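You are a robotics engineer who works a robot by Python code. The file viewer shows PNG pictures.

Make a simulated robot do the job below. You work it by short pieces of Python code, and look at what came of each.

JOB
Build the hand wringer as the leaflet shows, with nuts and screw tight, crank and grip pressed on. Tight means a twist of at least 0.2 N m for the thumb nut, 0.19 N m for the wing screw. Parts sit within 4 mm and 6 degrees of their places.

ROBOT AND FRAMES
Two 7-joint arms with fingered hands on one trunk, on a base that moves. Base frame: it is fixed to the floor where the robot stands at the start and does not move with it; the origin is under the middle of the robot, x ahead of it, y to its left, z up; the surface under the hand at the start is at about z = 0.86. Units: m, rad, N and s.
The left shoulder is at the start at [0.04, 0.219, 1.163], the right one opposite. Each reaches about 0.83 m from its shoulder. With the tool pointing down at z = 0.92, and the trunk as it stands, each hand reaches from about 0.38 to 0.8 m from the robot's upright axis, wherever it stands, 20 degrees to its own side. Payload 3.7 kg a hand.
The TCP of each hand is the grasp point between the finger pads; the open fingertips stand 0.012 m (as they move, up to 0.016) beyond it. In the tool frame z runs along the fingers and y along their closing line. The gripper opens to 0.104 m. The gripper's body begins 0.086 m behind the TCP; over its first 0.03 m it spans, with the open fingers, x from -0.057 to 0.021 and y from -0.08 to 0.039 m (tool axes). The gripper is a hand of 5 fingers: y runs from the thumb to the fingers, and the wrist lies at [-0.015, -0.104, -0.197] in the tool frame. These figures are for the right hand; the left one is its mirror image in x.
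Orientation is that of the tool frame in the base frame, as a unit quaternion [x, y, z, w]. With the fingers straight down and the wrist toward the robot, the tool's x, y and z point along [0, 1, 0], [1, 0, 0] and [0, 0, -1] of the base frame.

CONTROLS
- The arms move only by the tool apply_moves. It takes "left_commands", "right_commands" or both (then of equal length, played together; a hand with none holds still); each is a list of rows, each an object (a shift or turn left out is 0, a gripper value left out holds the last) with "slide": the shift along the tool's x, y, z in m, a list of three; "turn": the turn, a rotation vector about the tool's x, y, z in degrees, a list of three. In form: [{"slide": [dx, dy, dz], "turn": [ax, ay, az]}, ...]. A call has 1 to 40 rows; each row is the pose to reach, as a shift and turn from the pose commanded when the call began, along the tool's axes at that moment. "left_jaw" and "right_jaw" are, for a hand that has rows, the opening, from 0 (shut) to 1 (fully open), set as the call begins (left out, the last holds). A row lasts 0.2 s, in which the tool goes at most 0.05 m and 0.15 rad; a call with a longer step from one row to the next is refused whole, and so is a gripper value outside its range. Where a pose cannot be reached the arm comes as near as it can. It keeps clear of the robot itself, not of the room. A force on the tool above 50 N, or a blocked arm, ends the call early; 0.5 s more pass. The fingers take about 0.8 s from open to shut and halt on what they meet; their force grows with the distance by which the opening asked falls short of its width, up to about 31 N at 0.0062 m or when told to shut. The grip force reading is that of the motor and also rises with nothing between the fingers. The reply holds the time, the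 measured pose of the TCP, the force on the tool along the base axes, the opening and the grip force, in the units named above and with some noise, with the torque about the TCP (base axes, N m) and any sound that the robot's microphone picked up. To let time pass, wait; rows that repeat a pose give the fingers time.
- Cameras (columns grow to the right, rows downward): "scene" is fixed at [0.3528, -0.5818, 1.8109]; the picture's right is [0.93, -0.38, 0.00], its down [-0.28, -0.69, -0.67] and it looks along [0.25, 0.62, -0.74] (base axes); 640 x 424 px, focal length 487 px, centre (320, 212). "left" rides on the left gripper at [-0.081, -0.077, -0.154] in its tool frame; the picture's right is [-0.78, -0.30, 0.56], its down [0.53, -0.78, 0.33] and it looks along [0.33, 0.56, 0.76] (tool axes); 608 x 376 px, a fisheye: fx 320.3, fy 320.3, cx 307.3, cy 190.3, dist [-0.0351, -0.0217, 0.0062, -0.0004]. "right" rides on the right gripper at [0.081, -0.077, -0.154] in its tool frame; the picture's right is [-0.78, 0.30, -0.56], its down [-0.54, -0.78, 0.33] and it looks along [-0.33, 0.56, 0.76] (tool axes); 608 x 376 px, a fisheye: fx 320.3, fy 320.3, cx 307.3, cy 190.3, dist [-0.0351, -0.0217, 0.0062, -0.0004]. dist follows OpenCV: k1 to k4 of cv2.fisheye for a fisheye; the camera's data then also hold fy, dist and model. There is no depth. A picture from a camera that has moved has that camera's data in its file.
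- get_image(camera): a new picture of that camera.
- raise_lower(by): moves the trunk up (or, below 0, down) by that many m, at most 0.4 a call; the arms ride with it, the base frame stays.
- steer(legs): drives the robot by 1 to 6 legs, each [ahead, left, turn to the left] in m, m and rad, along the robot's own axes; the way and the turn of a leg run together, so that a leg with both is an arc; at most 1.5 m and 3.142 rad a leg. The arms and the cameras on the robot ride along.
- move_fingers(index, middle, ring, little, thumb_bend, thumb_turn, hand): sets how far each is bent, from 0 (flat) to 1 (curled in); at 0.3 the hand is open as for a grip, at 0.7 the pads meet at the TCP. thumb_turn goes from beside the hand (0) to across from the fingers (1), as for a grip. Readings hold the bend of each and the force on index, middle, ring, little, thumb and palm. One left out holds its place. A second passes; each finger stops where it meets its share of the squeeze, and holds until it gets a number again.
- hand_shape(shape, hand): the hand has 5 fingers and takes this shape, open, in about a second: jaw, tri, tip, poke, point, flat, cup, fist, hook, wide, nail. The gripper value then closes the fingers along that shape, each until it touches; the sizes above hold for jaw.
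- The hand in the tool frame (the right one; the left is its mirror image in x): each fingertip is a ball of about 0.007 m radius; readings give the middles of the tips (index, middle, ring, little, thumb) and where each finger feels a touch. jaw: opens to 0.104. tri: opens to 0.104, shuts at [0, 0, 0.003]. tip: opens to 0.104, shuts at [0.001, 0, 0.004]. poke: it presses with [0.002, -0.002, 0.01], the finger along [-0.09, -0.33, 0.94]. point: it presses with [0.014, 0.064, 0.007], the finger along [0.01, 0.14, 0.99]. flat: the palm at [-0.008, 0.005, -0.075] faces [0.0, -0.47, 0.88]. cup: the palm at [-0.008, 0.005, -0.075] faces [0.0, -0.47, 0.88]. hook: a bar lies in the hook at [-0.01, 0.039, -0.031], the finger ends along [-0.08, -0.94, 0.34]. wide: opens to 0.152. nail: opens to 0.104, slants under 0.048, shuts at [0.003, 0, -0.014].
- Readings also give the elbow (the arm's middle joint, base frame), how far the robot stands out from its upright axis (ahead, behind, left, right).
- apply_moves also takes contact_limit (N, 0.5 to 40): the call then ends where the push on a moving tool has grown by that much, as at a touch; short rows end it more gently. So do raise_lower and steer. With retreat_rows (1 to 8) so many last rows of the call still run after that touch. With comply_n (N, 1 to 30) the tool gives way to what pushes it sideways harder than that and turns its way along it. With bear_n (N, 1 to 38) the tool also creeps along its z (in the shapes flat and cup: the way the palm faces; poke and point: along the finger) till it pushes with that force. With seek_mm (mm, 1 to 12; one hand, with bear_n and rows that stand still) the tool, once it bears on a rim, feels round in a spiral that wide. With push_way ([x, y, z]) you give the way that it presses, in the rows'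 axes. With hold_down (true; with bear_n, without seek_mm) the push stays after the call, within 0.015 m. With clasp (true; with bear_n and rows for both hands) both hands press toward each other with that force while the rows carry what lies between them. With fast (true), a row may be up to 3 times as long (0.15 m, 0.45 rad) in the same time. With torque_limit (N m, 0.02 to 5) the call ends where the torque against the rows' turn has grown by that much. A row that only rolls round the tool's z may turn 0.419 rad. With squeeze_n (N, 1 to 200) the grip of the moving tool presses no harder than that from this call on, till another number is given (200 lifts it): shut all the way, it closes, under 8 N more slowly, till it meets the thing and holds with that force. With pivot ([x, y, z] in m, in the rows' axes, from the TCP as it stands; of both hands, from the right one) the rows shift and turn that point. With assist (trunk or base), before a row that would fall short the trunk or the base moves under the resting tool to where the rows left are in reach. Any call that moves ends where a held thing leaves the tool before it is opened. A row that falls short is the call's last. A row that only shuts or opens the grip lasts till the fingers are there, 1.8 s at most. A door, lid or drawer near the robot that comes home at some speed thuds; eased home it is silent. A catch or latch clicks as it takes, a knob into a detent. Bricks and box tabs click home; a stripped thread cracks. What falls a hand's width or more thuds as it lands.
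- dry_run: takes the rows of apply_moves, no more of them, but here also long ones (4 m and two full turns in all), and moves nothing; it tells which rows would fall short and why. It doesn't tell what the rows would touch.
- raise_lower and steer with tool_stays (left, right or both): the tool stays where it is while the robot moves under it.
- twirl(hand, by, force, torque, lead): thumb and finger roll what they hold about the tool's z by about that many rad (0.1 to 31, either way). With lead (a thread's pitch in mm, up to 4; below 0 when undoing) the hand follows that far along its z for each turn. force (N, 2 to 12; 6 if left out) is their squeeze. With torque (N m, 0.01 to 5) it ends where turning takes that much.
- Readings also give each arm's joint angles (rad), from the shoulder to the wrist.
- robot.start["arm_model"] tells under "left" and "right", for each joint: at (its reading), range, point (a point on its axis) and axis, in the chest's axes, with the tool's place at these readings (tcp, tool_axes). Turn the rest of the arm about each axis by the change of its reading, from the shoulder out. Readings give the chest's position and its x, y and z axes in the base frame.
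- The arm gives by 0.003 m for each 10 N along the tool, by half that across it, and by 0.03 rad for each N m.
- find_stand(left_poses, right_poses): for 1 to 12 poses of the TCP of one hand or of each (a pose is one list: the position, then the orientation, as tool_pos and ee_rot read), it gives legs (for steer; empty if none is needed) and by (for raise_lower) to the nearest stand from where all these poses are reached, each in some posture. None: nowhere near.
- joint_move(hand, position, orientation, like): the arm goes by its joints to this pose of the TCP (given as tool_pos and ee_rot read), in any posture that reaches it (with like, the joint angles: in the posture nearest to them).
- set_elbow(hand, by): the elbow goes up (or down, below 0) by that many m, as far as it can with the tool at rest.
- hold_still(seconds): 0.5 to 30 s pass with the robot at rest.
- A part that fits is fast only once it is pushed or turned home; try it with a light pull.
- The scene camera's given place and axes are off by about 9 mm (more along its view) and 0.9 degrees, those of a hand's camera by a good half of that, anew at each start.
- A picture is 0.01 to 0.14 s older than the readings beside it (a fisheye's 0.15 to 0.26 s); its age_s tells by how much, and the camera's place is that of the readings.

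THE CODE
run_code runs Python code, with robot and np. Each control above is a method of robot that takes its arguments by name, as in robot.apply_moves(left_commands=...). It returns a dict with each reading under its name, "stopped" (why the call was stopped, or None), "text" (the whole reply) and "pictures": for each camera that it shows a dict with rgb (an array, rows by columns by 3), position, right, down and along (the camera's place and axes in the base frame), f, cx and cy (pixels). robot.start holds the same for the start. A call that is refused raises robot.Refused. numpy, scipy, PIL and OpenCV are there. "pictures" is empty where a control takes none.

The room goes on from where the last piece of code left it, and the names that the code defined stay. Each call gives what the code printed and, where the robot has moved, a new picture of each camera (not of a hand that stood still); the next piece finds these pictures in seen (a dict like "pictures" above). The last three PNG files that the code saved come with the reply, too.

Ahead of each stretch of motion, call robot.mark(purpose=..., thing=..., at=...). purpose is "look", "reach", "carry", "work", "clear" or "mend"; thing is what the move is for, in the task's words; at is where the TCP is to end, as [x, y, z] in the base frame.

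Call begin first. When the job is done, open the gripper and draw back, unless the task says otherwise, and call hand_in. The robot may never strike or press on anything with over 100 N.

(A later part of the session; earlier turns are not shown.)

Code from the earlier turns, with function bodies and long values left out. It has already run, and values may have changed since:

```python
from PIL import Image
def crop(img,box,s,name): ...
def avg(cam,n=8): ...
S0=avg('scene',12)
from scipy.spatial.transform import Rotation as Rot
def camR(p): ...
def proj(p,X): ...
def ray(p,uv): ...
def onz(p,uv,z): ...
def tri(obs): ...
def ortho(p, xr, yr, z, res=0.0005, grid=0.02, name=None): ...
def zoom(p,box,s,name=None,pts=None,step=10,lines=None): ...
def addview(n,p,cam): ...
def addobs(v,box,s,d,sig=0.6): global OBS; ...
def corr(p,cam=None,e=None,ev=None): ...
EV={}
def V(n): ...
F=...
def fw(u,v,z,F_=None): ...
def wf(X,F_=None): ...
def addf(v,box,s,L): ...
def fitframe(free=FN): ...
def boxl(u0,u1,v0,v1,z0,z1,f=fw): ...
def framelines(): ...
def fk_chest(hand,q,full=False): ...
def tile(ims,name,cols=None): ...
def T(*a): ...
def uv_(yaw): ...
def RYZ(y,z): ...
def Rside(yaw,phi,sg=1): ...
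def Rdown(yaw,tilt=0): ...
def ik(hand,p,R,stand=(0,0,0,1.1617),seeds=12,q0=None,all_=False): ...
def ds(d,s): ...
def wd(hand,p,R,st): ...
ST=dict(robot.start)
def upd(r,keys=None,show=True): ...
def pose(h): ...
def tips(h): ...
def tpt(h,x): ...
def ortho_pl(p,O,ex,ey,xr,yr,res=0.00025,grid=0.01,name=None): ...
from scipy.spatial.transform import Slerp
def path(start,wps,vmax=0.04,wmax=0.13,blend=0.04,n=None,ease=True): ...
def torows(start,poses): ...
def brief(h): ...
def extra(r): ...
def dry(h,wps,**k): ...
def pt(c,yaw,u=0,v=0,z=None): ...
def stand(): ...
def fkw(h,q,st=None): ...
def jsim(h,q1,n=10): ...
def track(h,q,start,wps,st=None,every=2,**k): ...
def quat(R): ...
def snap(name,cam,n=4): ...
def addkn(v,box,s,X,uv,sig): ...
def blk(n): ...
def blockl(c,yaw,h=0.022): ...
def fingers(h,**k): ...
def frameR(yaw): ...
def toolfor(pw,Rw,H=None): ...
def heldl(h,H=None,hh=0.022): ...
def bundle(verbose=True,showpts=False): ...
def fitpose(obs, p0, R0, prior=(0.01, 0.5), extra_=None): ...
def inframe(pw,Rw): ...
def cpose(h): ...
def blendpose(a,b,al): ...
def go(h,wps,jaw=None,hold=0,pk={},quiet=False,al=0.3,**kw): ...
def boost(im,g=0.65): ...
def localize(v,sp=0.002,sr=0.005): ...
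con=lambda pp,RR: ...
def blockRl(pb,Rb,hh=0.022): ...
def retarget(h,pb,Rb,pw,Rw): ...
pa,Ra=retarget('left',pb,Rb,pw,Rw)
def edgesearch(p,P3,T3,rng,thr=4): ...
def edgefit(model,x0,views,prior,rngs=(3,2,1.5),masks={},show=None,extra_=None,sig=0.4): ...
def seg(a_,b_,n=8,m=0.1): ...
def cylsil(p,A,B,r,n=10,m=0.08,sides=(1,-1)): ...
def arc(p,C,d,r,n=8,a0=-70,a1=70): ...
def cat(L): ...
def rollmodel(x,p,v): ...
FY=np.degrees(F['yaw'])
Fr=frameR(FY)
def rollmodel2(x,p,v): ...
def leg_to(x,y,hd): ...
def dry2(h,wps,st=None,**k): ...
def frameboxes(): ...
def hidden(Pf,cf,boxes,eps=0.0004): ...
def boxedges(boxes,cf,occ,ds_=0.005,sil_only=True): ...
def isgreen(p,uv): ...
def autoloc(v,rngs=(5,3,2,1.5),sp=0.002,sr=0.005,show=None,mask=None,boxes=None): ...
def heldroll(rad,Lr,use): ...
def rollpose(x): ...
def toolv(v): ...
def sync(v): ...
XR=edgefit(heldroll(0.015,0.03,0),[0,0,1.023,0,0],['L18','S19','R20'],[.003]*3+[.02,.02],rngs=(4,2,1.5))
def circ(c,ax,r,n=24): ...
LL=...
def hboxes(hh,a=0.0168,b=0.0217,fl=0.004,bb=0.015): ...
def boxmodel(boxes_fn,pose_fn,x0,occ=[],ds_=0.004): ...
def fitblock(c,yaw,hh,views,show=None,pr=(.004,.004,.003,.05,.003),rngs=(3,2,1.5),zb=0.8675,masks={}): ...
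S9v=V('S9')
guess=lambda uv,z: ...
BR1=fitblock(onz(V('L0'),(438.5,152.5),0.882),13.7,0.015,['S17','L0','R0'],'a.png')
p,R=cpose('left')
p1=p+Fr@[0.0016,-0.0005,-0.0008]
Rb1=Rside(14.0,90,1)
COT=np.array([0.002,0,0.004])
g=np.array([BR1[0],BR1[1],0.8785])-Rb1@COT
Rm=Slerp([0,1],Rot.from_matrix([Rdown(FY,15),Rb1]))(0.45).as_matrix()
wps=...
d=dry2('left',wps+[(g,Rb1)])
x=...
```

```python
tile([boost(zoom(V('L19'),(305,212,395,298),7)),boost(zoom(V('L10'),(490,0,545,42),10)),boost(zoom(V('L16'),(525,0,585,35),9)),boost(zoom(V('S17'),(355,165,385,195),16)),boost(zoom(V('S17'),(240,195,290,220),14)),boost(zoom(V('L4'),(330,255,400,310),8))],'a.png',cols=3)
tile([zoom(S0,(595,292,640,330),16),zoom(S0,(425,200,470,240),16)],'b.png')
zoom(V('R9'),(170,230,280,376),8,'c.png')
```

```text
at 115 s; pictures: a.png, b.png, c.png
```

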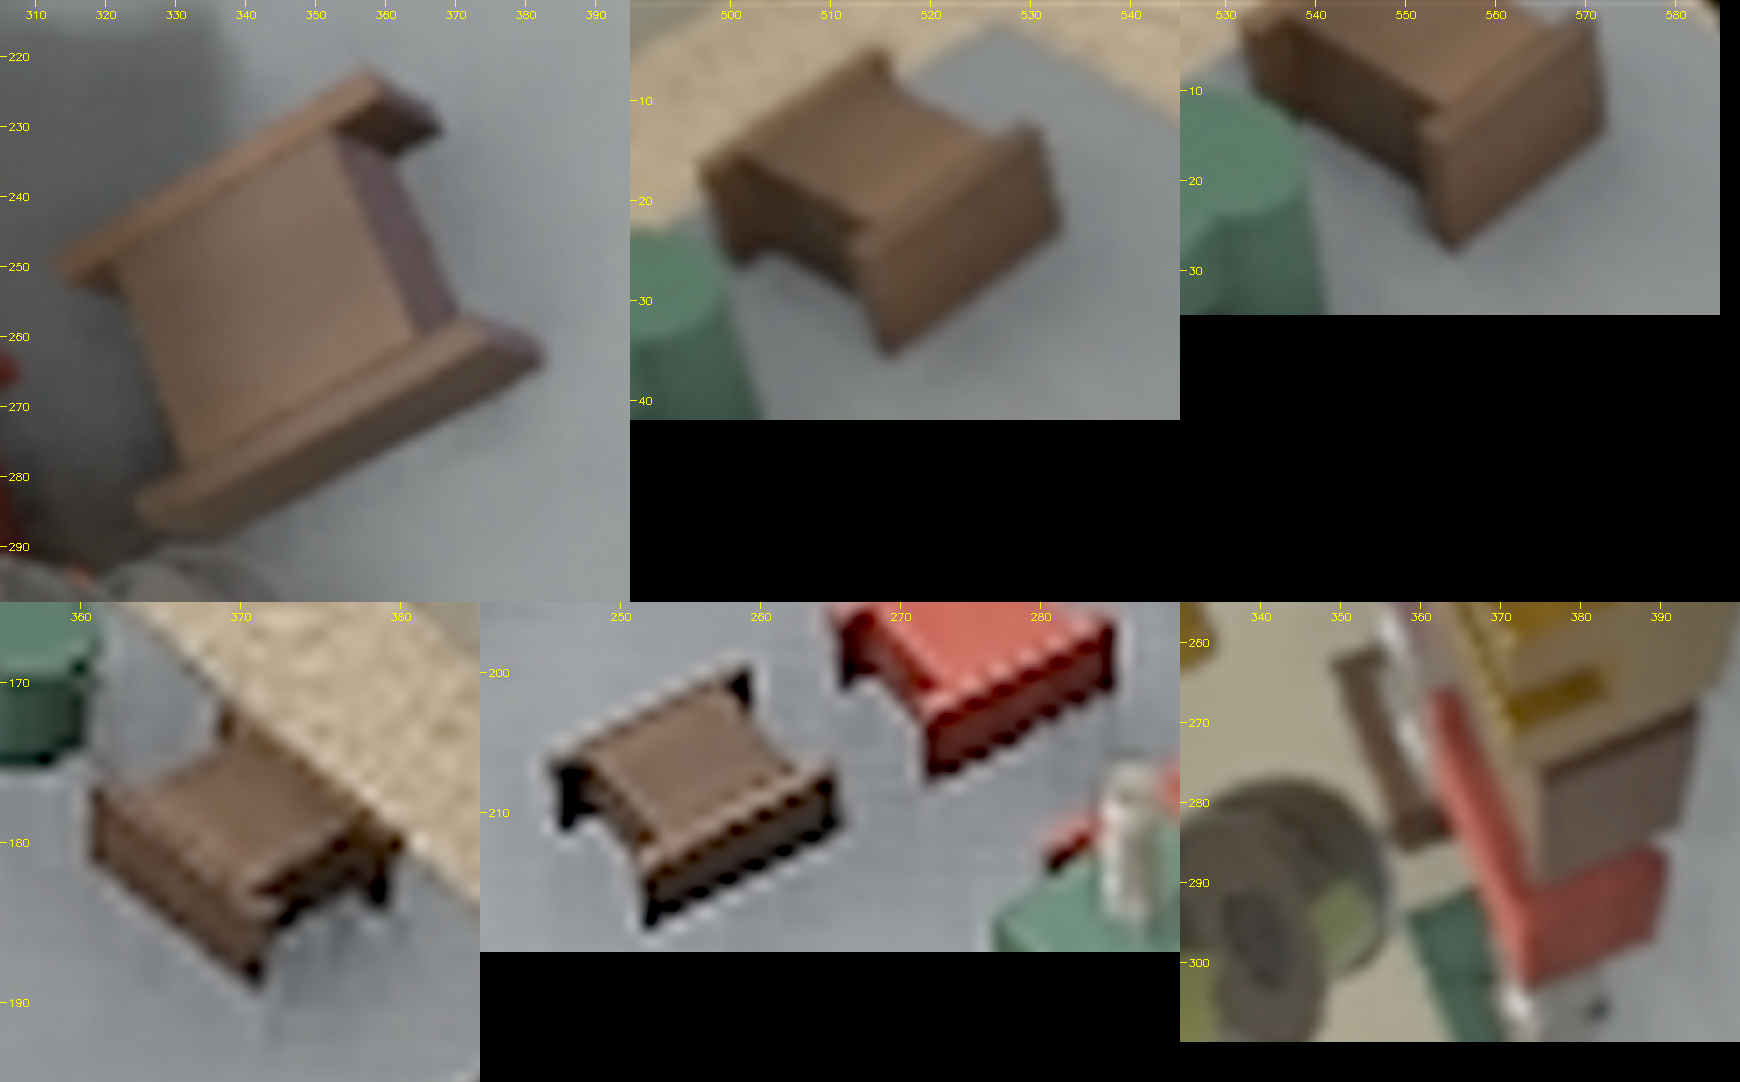

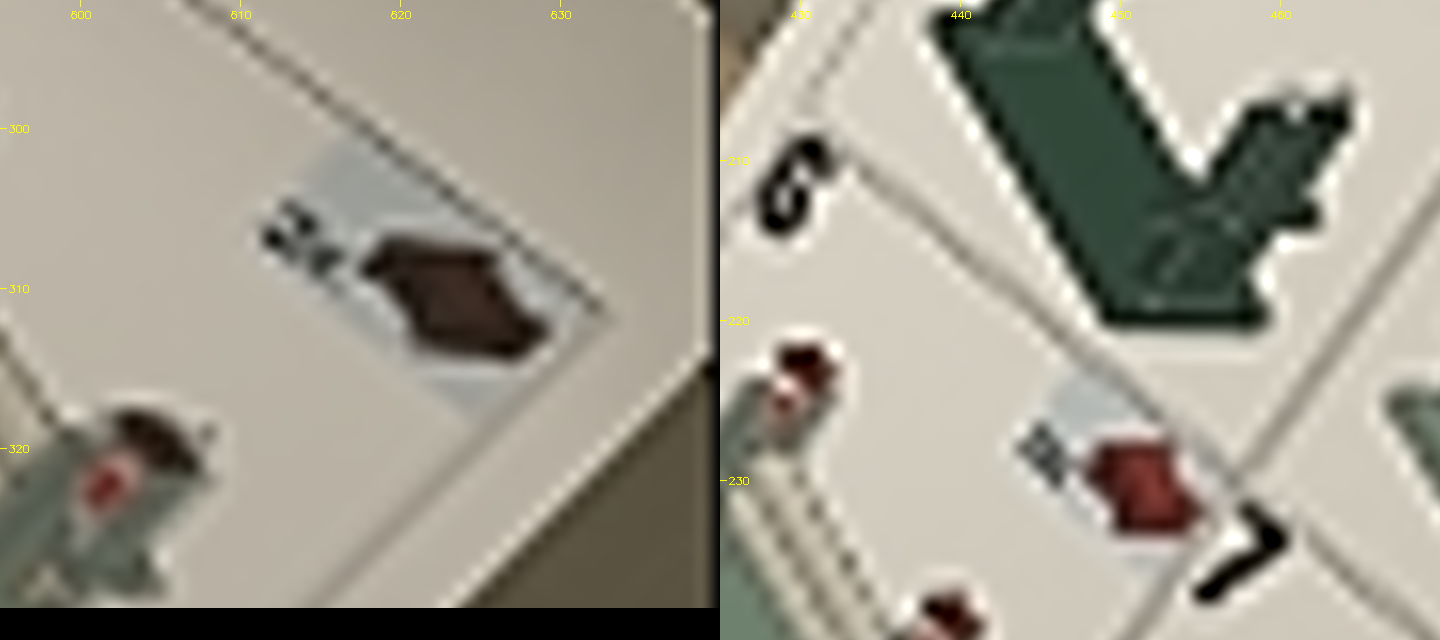

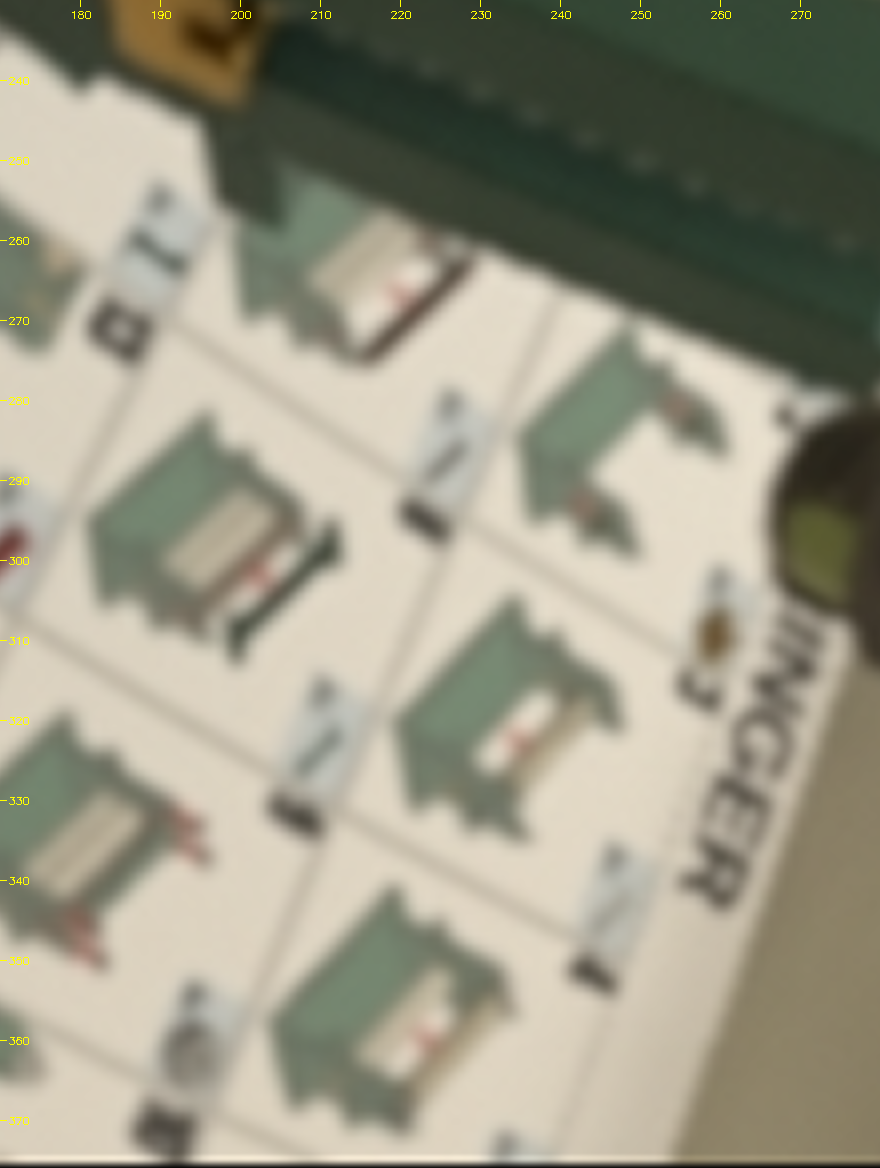

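```python
def pickblock(c,yaw,zc,R):
    g=np.array([c[0],c[1],zc])-R@COT
    go('left',[(g,R)],jaw=0.44,pk=dict(vmax=0.016),al=0)
    fingers('left',index=0.615,middle=0.615,ring=0.42,little=0.42,thumb_bend=0.645)
    return g
sync('L19'); Rb1=Rside(13.6,90,1)
g=pickblock(x,13.6,0.8780,Rb1)
L20=snap('L20','left')
def hlines(c,Rw,hh):
    f=lambda u,v,z:c+Rw@np.array([u,v,z]); return sum([boxl(*b_,f) for b_ in hboxes(hh)[:2]],[])
p,R=toolv('L20')
Image.fromarray(boost(zoom(L20,(250,170,390,310),6,pts=tips('left'),lines=hlines(x[:3],frameR(13.6),0.016)))).save('a.png')
```

```text
>> left_touch: [[-0.0086, 0.0321, 0.0125], [0.0072, 0.029, 0.012], -, -, [-0.0037, -0.0345, 0.0121]] | left joints allow a turn about the tool's z of: [2.618, -3.142]
left t 116.7 p [0.547, 0.248, 0.8799] F [-0.7, -0.1, 1.7] M [-0.02, 0.0, -0.01] w 0.0449 ff [0.9, 0.3, 0.1, 0.0, 0.7, 0.0] q [2.196, 1.984, -2.246, 1.895, 1.878, -1.227, -1.087]
  err mm [ 1.6 -4.1 -2.1] deg [ 0.21  0.14 -0.16]
  >> left_mean force: [0.37, -0.13, 3.85] | left_touch: [[-0.0072, 0.0184, 0.006], [0.0108, 0.0165, 0.0048], -, -, [-0.0023, -0.0168, 0.0063]] | right_mean force: [-0.08, -0.25, -0.38]
tips [[-0.0072, 0.0219, 0.0056], [0.0116, 0.021, 0.0047], [0.0283, 0.0427, 0.0001], [0.0421, 0.0435, -0.0123], [-0.0024, -0.0206, 0.0051]] bend [0.57, 0.58, 0.42, 0.44, 0.65, 1.0] w 0.0287 ff [6.4, 5.2, 0.0, 0.0, 12.2, 0.1] F [0.6, -1.1, 4.0]
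at 118 s; pictures: scene, left, a.png
```

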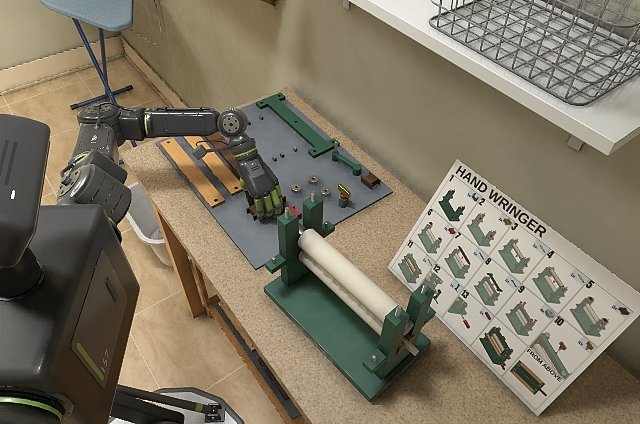

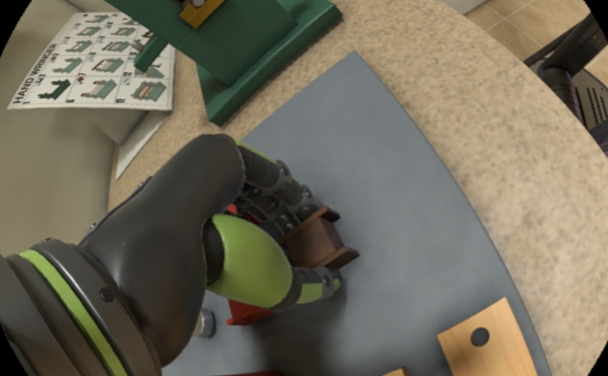

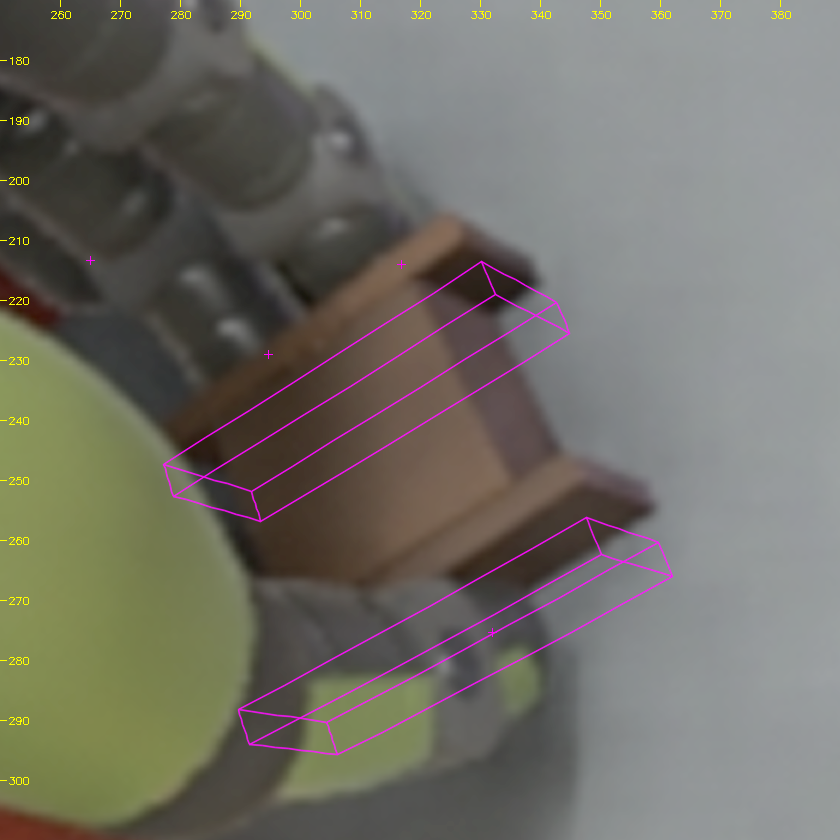

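```python
def fitheld(views,c0,R0_,boxes,show=None,pr=(.003,.003,.002,.04,.04,.04),rngs=(6,3,2,1.5),masks={},occ=[],ds_=0.003,sil=False):
    cache={}
    pf=lambda x:(c0+x[:3],Rot.from_rotvec(x[3:]).as_matrix()@R0_)
    def m(x,p,v):
        c,Rw=pf(x)
        if v not in cache: cache[v]=boxedges(boxes,(p['position']-c0)@R0_,occ,ds_,sil_only=sil)
        Pf,Tf=cache[v]; return c+Pf@Rw.T,Tf@Rw.T
    x=edgefit(m,np.zeros(6),views,pr,rngs=rngs,show=show,masks=masks); return pf(x)
# the fingers hide part of a held block: keep to the picture region left free
def freeL(q): return (q[:,0]>296)&~((q[:,1]>263)&(q[:,0]<343)&(q[:,1]>263+(q[:,0]-325)*0.6))
p,R=toolv('L20')
cb,Rb=fitheld(['L20'],p+R@[0.002,0.0005,-0.004],frameR(13.6),hboxes(0.016),'a.png',masks={'L20':freeL})
HELD=dict(p=R.T@(cb-p),R=R.T@Rb); print(HELD)
def carryblock(su,hh,via,thing,zseat):
    global pa,Ra
    p,R=cpose('left'); pa,Ra=toolfor(fw(su*F['uc'],0,F['zt']+0.007+hh),Fr)
    wps=[(p+[0,0,0.07],R)]+[(w,Ra if Rv is None else Rv) for w,Rv in via]+[(pa+[0,0,0.045],Ra),(pa,Ra)]
    d=dry2('left',wps+[(pa-[0,0,0.06],Ra)],blend=0.03); print(d)
    if 'every' not in d: return False
    robot.mark(purpose='carry',thing=thing,at=[float(t) for t in toolfor(fw(su*F['uc'],0,zseat+hh),Fr)[0]])
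    go('left',wps,pk=dict(blend=0.03),hold=1); return True
def checkheld(name,hh,boxes=None,show='b.png'):
    snap(name,'left'); autoloc(name,show='a.png',mask=lambda q:(q[:,0]>300)|(q[:,1]<130))
    p,R=toolv(name)
    cb,Rb=fitheld([name],p+R@HELD['p'],R@HELD['R'],boxes or hboxes(hh),show,masks={name:freeL},pr=(.001,.001,.001,.02,.02,.02),rngs=(3,2,1.5))
    inframe(cb,Rb); print('  bottom',np.round(wf(cb-Rb[:,2]*hh)*1000,1),' shift in hand',np.round((R.T@(cb-p)-HELD['p'])*1000,1))
    return cb,Rb
if carryblock(-1,0.016,[(fw(-.26,0.01,1.15),None)],'brown block',1.038):
    cb,Rb=checkheld('L21',0.016)
```

```text
n {'L20': 61} med res px 0.24
{'p': array([-0.0002,  0.0005, -0.0059]), 'R': array([[ 0.0741,  0.9972,  0.0128],
       [ 0.997 , -0.0744,  0.0234],
       [ 0.0242,  0.011 , -0.9996]])}
every row is in reach
  >> left_touch: [[-0.0065, 0.0185, 0.0057], [0.0109, 0.0157, 0.0048], -, -, [-0.0001, -0.0159, 0.0046]] | left joints allow a turn about the tool's z of: [2.793, -3.316]
left t 121.6 p [0.5799, 0.0297, 1.1128] F [-0.2, 0.3, 0.0] M [-0.03, -0.02, -0.01] w 0.0287 ff [6.1, 4.6, 0.0, 0.0, 10.7, 0.0] q [2.25, 1.295, -1.841, 2.009, 2.035, -1.182, -0.234]
  err mm [-0.1  1.7  0.9] deg [-0.01 -0.14  0.22]
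L21 n 160 EV mm [ 1.5  0.1 -3.7] deg [-0.26 -0.15 -0.19] med px 0.25
n {'L21': 55} med res px 0.26
  in frame mm [-141.9    0.1 1117.7] rot u,v,z deg [0.2 0.8 1.2]
  bottom [-142.1    0.1 1101.8]  shift in hand [-0.4 -0.4 -1. ]
at 122 s; pictures: scene, left, a.png, b.png
```

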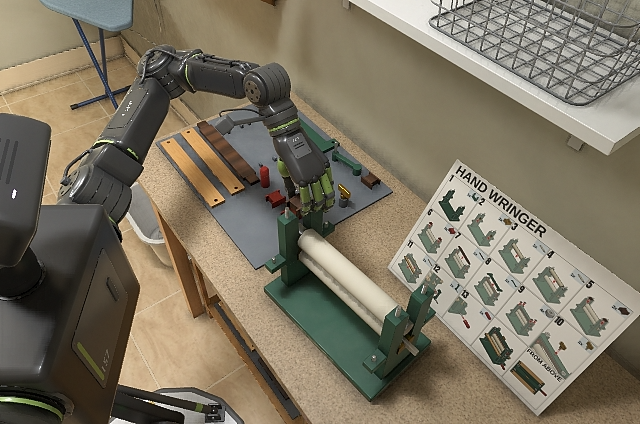

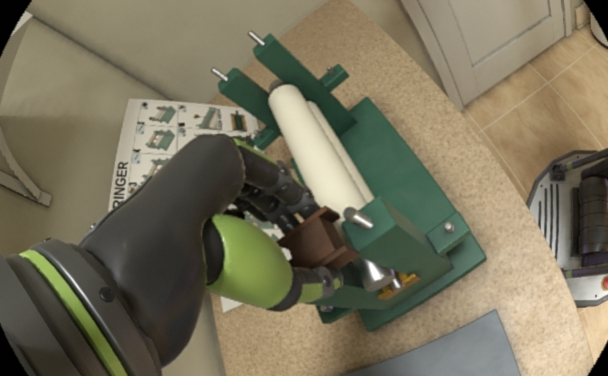

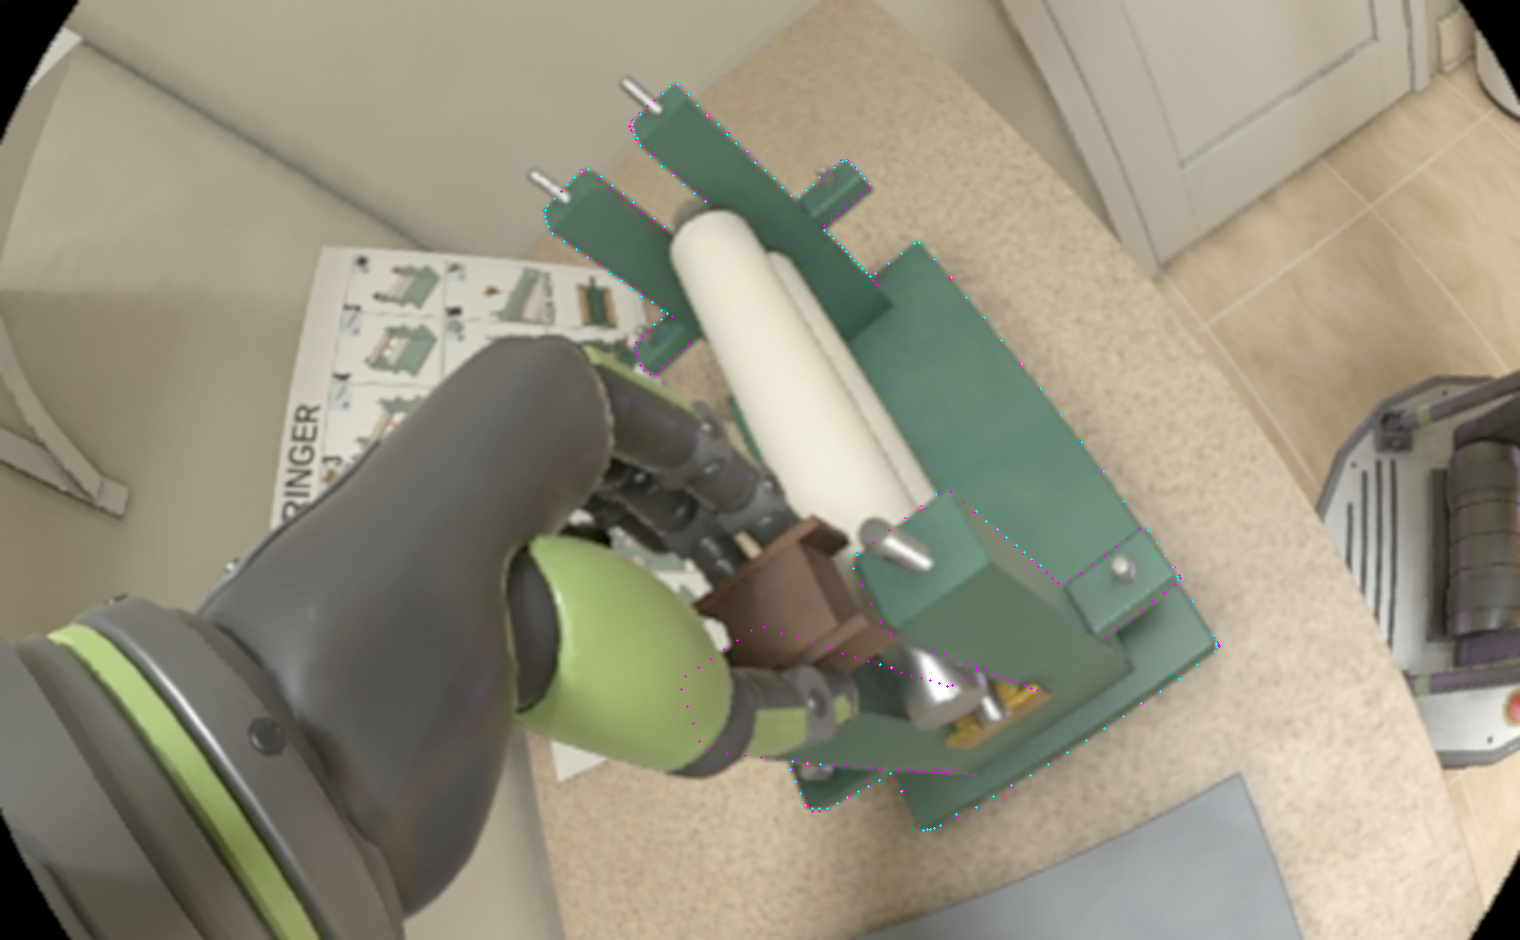

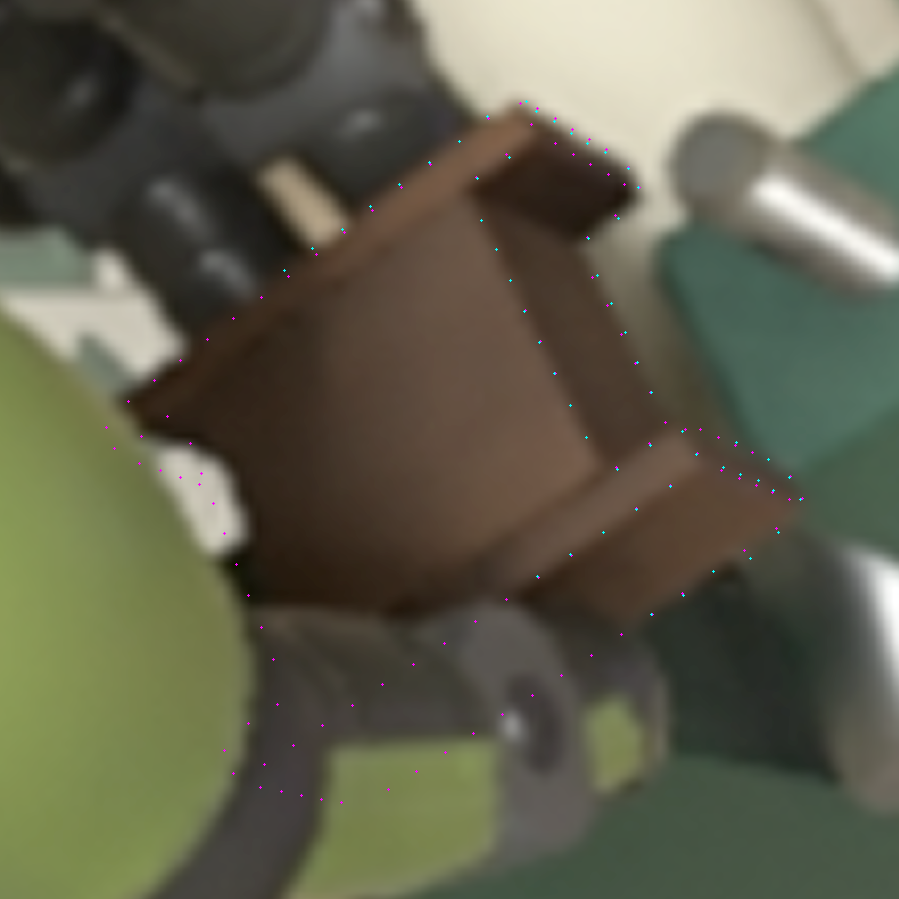

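```python
R21=snap('R21','right'); EV['R21']=EV['R17'].copy(); S21=snap('S21','scene'); EV['S21']=EV['S14'].copy()
tile([boost(zoom(V('L21'),(270,180,410,320),6,lines=framelines()+hlines(cb,Rb,0.016))),boost(zoom(V('R21'),(355,0,410,55),11,lines=framelines()+hlines(cb,Rb,0.016)))],'a.png')
tile([boost(zoom(V('S21'),(275,180,330,235),13)),boost(zoom(V('S21'),(275,180,330,235),13,lines=framelines()+hlines(cb,Rb,0.016)))],'b.png')
```

```text
at 122 s; pictures: a.png, b.png
```

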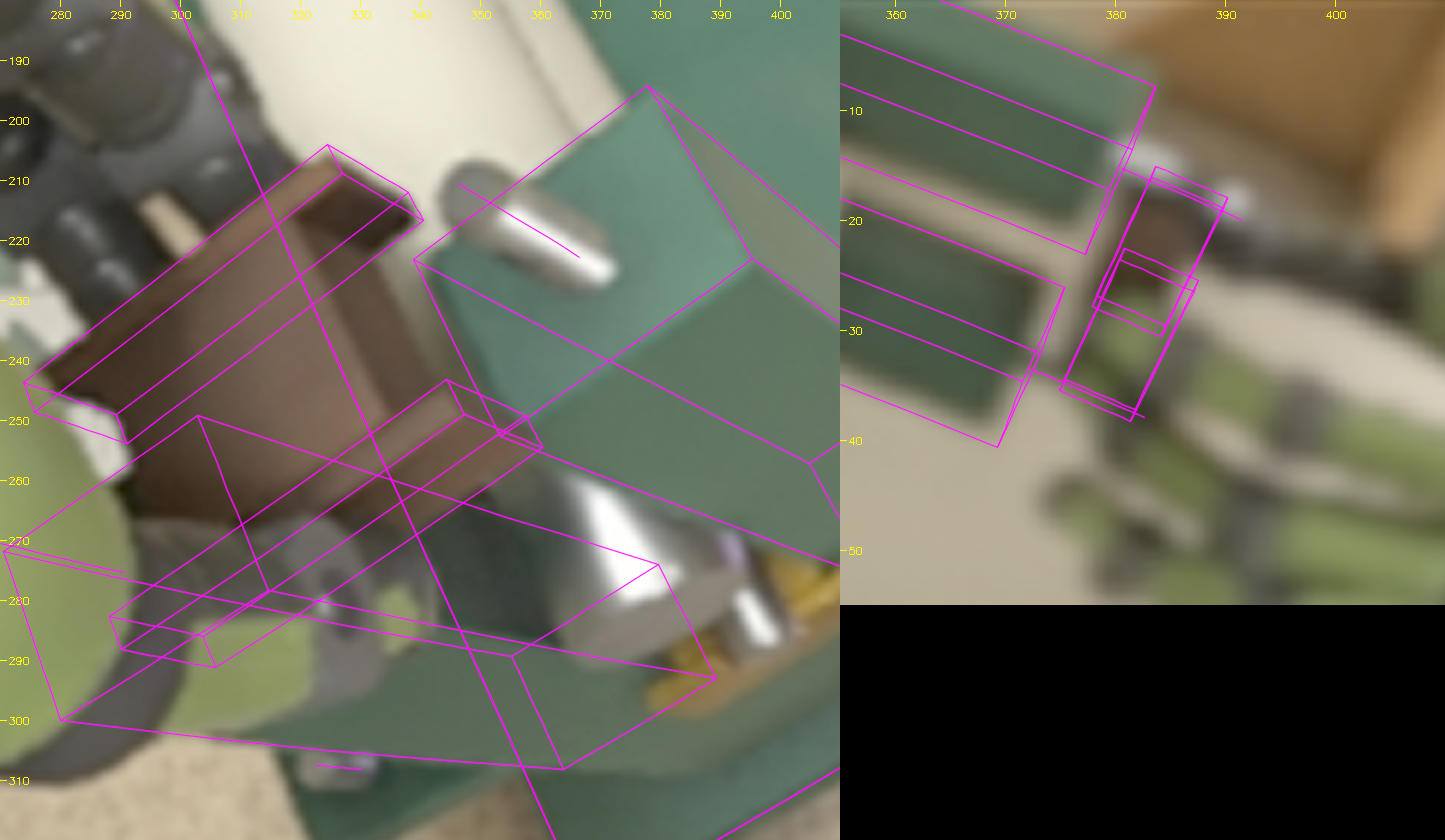

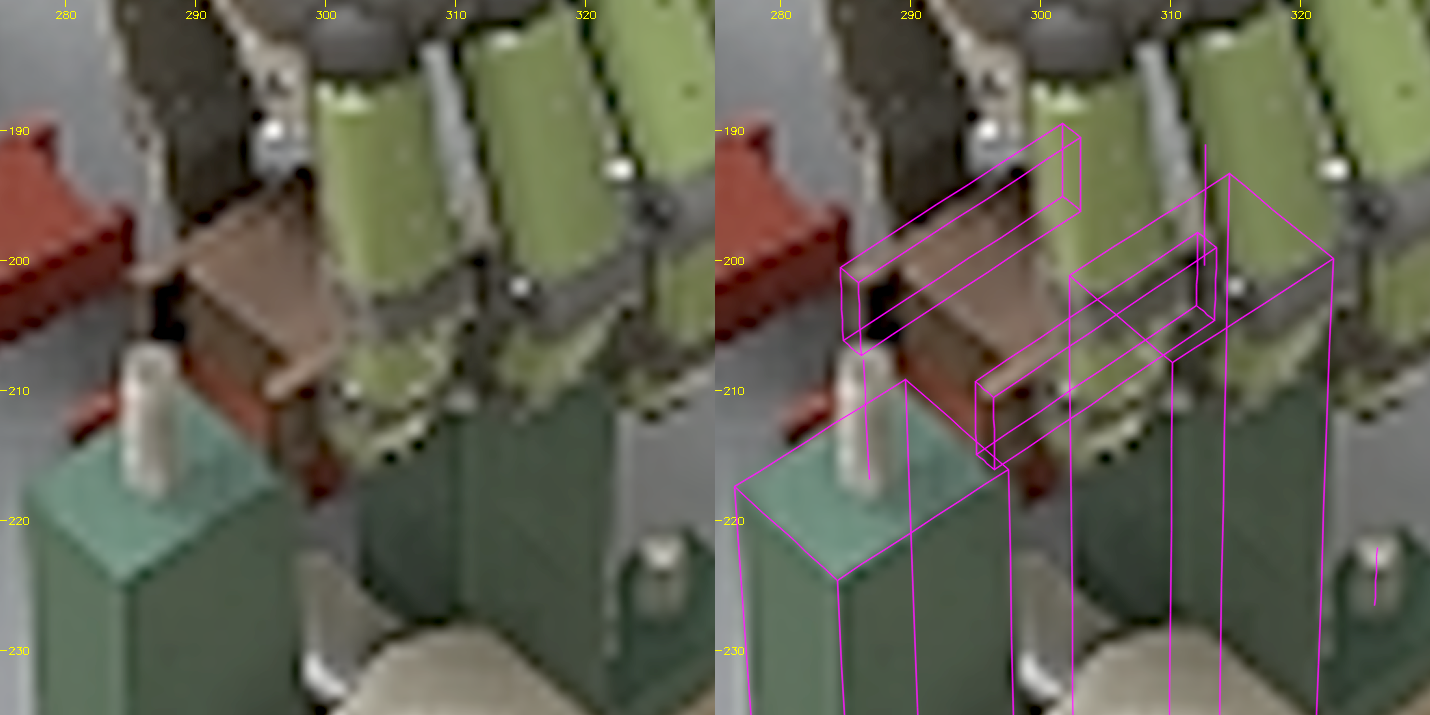

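```python
def insertblock(su,cb,Rb,hh,zseat,du=0,dv=0,lim=4):
    pw=fw(su*F['uc']+du,dv,wf(cb)[2]-0.002)
    p1,R1_=retarget('left',cb,Rb,pw,Fr); dz=pw[2]-(zseat+hh)+0.002
    r=go('left',[(p1,R1_),(p1-[0,0,dz],R1_)],pk=dict(vmax=0.004,blend=0),contact_limit=lim)
    zb=pw[2]-hh+ST['left_tool_pos'][2]-p1[2]; print('block bottom z',round(zb,4)); return zb
zb=insertblock(-1,cb,Rb,0.016,1.038,du=-0.0002,dv=0.0002)
L22=snap('L22','left',2); Image.fromarray(boost(zoom(L22,(240,150,420,320),5))).save('a.png')
```

```text
STOPPED: stopped in row 4 (left hand): the force on the tool changed by as much as was asked; the commanded pose now lies on the row's line, as far along as the tool got
  >> left_touch: [[-0.0067, 0.0181, 0.0061], [0.0108, 0.0168, 0.0053], -, -, [-0.0006, -0.0163, 0.005]] | left joints allow a turn about the tool's z of: [2.793, -3.316] | stopped in row 4 (left hand): the force on the tool changed by as much as was asked; the commanded pose now lies on the row's line, as far along as the tool got
left t 122.9 p [0.5816, 0.0255, 1.1081] F [0.1, 0.1, -0.1] M [0.0, -0.01, -0.01] w 0.0287 ff [6.3, 4.6, 0.1, 0.1, 10.8, 0.0] q [2.225, 1.3, -1.838, 2.007, 2.044, -1.159, -0.264]
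  err mm [ 0.9 -1.2 61.6] deg [-0.09 -0.2   0.3 ]
block bottom z 1.0976
at 123 s; pictures: scene, left, a.png
```

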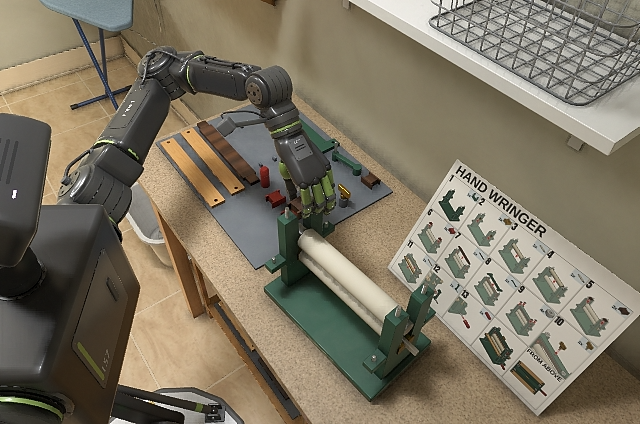

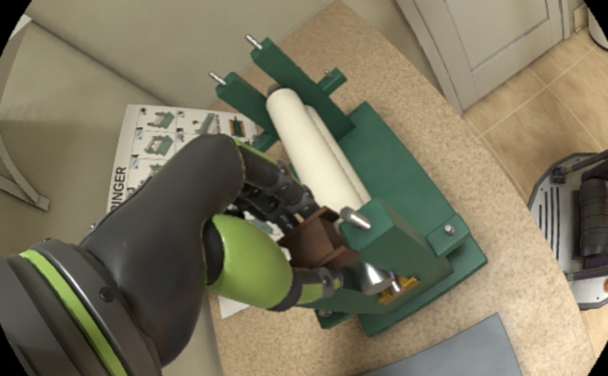

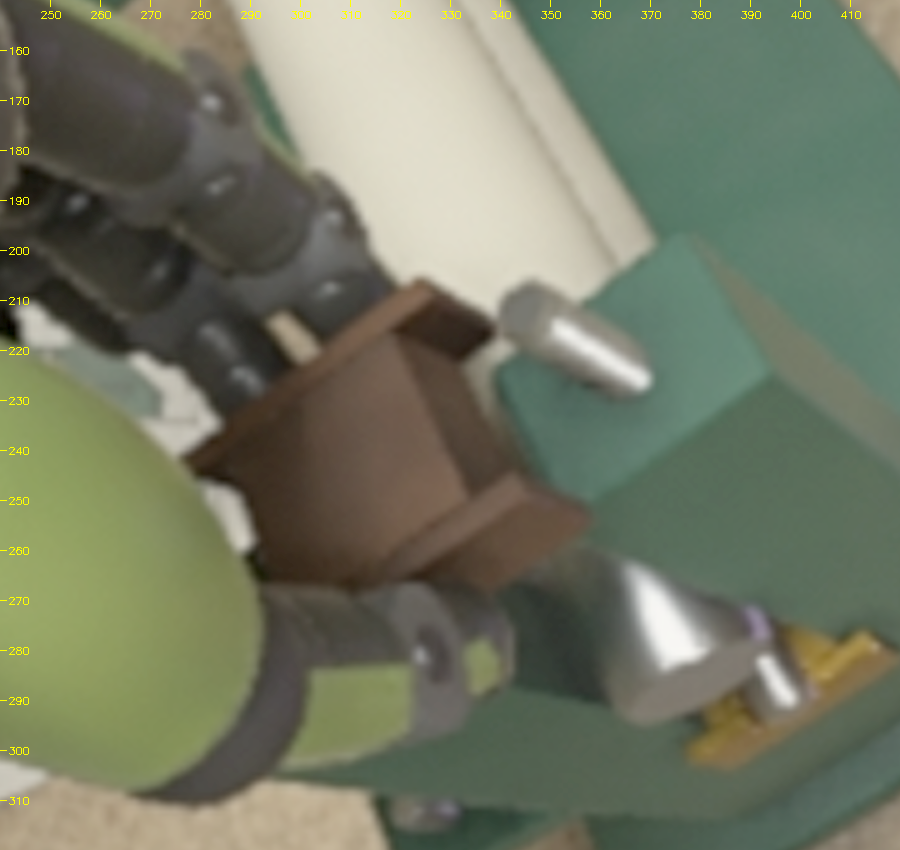

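```python
L22=snap('L22','left',6); autoloc('L22',sp=0.0008,mask=lambda q:(q[:,0]>300)|(q[:,1]<130))
print(wf(toolv('L22')[0]),wf(pose('left')[0]))
O=fw(-F['uc'],0,F['zt'])
im=ortho_pl(V('L22'),O,Fr[:,0],-Fr[:,1],(-0.03,0.03),(-0.03,0.06),res=0.00008,grid=0.005)
R22=snap('R22','right'); EV['R22']=EV['R17'].copy(); S22=snap('S22','scene'); EV['S22']=EV['S14'].copy()
im2=ortho_pl(V('S22'),O,Fr[:,0],-Fr[:,1],(-0.03,0.03),(-0.03,0.06),res=0.00008,grid=0.005)
tile([boost(im),boost(im2)],'a.png')
```

```text
L22 n 164 EV mm [ 0.8  0.8 -2.8] deg [-0.05 -0.16 -0.1 ] med px 0.31
[-0.1394  0.0005  1.1067] [-0.1372  0.001   1.1081]
at 123 s; pictures: a.png
```

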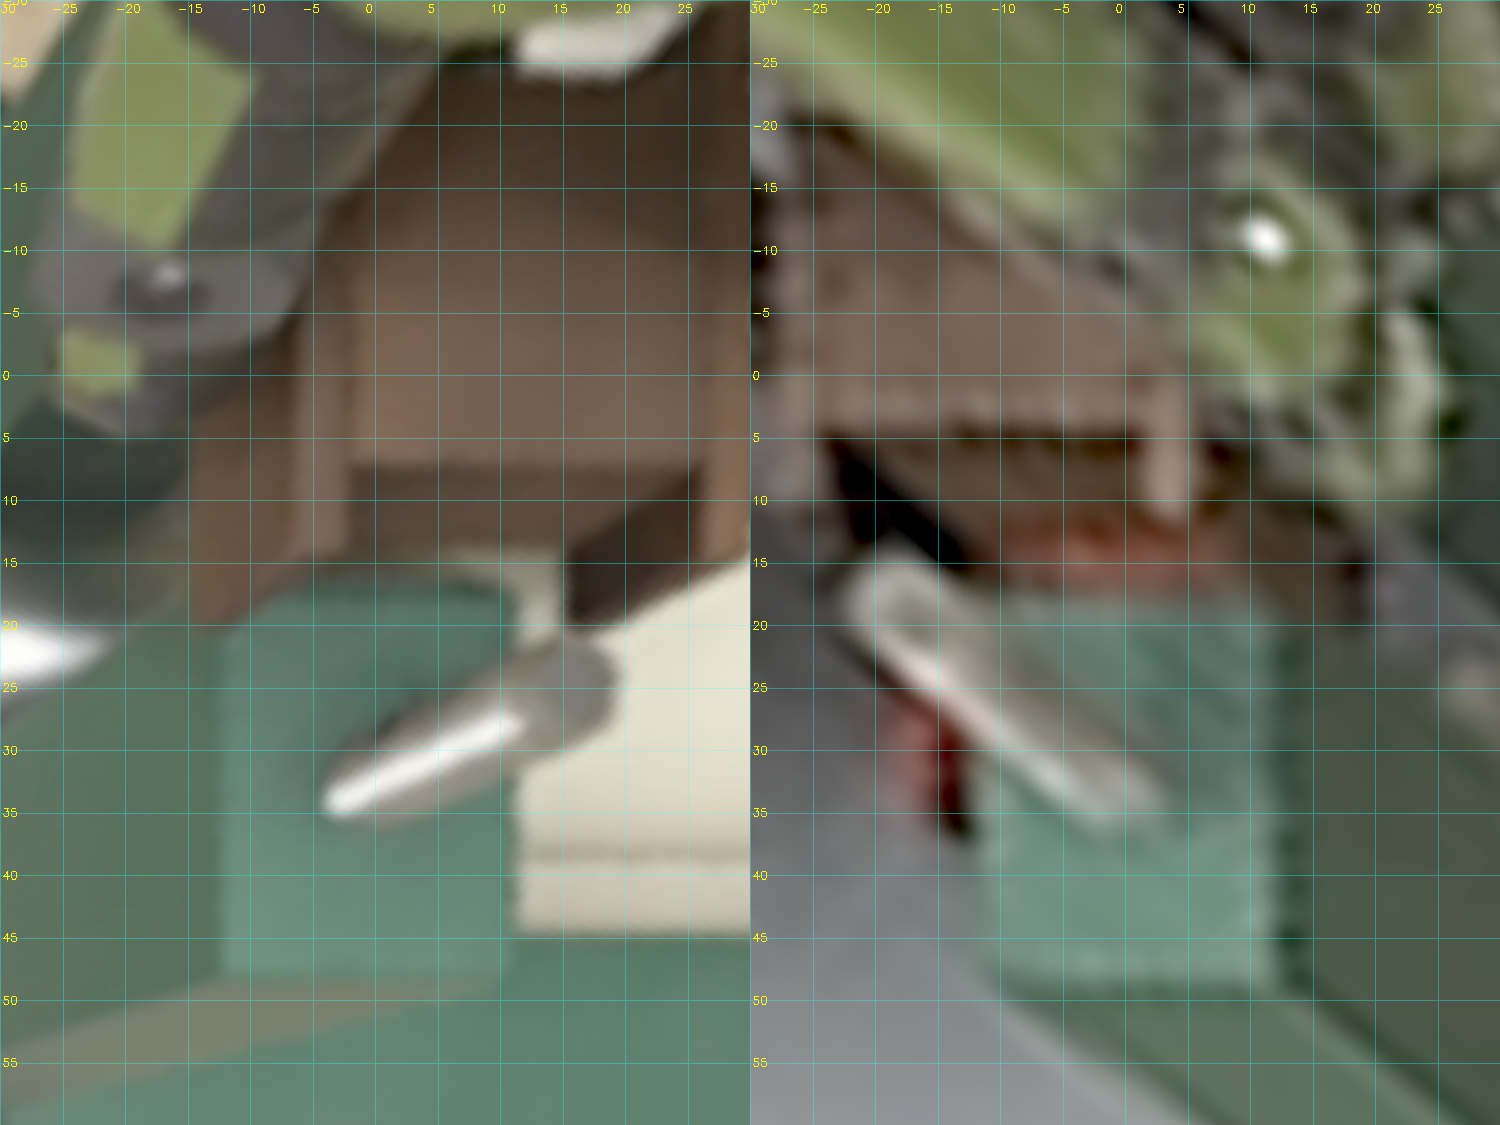

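```python
print(HELD, COT)
print(Fr)
p,R=cpose('left'); print(p,pose('left')[0])
cb=p+R@HELD['p']; print(wf(cb)*1000)
u_,v_=Fr[:,0],Fr[:,1]
print(u_,v_)
```

```text
{'p': array([-0.0002,  0.0005, -0.0059]), 'R': array([[ 0.0741,  0.9972,  0.0128],
       [ 0.997 , -0.0744,  0.0234],
       [ 0.0242,  0.011 , -0.9996]])} [0.002 0.    0.004]
[[ 0.3254  0.9456  0.    ]
 [-0.9456  0.3254  0.    ]
 [ 0.      0.      1.    ]]
[0.5816 0.0255 1.1081] [0.5816 0.0255 1.1081]
[-137.0396    0.6961 1114.0179]
[ 0.3254 -0.9456  0.    ] [0.9456 0.3254 0.    ]
at 123 s; pictures: none, as the robot has not moved
```

```python
p,R=cpose('left')
p1=p-0.0022*Fr[:,0]-0.0005*Fr[:,1]
dz=(1.114-0.016)-1.038+0.001
robot.mark(purpose='carry',thing='brown block into left slot',at=[float(t) for t in p1-[0,0,dz]])
r=go('left',[(p1,R),(p1-[0,0,dz],R)],pk=dict(vmax=0.004,blend=0),contact_limit=4)
p_,R_=pose('left'); print(wf(p_+R_@HELD['p'])*1000)
```

```text
STOPPED: stopped in row 6 (left hand): the force on the tool changed by as much as was asked; the commanded pose now lies on the row's line, as far along as the tool got
  >> left_touch: [[-0.0072, 0.0169, 0.0062], [0.0113, 0.0159, 0.0067], -, -, [-0.0001, -0.0163, 0.0051]] | left joints allow a turn about the tool's z of: [2.793, -3.316] | stopped in row 6 (left hand): the force on the tool changed by as much as was asked; the commanded pose now lies on the row's line, as far along as the tool got
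left t 124.6 p [0.5802, 0.0274, 1.0986] F [0.2, -0.2, 0.1] M [0.0, 0.01, -0.03] w 0.0289 ff [6.3, 4.4, 0.0, 0.1, 10.7, 0.1] q [2.203, 1.318, -1.836, 2.028, 2.026, -1.143, -0.267]
  err mm [-0.2 -0.  51.5] deg [-0.23 -0.03  0.11]
[-139.3142   -0.0039 1104.5189]
at 125 s; pictures: scene, left
```

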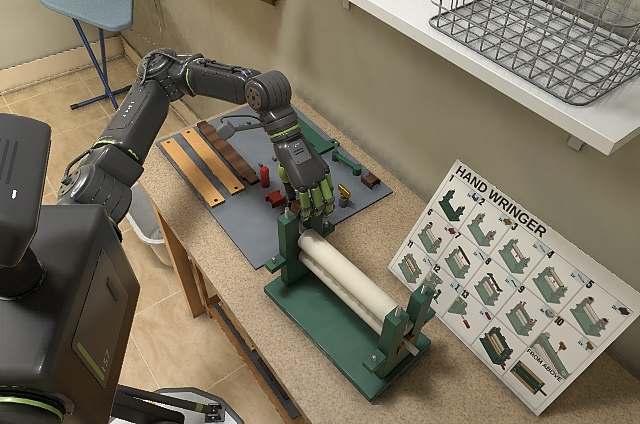

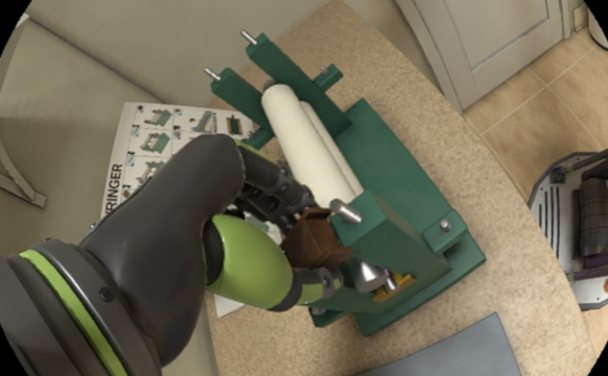

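```python
snap('Lb5','left'); snap('Rb5','right'); snap('Sb5','scene')
EV['Rb5']=EV['R17'].copy(); EV['Sb5']=EV['S14'].copy()
autoloc('Lb5',mask=lambda q:(q[:,0]>300)|(q[:,1]<130))
zoom(V('Lb5'),(240,150,440,340),5,'a.png')
c=proj(V('Rb5'),fw(-0.14,0,1.09)[None])[0]; zoom(V('Rb5'),(c[0]-45,c[1]-45,c[0]+45,c[1]+45),9,'b.png')
c=proj(V('Sb5'),fw(-0.14,0,1.09)[None])[0]; zoom(V('Sb5'),(c[0]-45,c[1]-45,c[0]+45,c[1]+45),9,'c.png')
print(np.round([wf(t)*1000 for t in tips('left')],1))
```

```text
Lb5 n 162 EV mm [ 0.7  2.2 -2.1] deg [-0.29 -0.02 -0.14] med px 0.25
[[-118.1   -8.7 1093.9]
 [-117.5   10.3 1094.9]
 [ -92.9   24.3 1100.2]
 [ -92.4   38.6 1113.8]
 [-161.4    0.  1092.3]]
at 125 s; pictures: a.png, b.png, c.png
```

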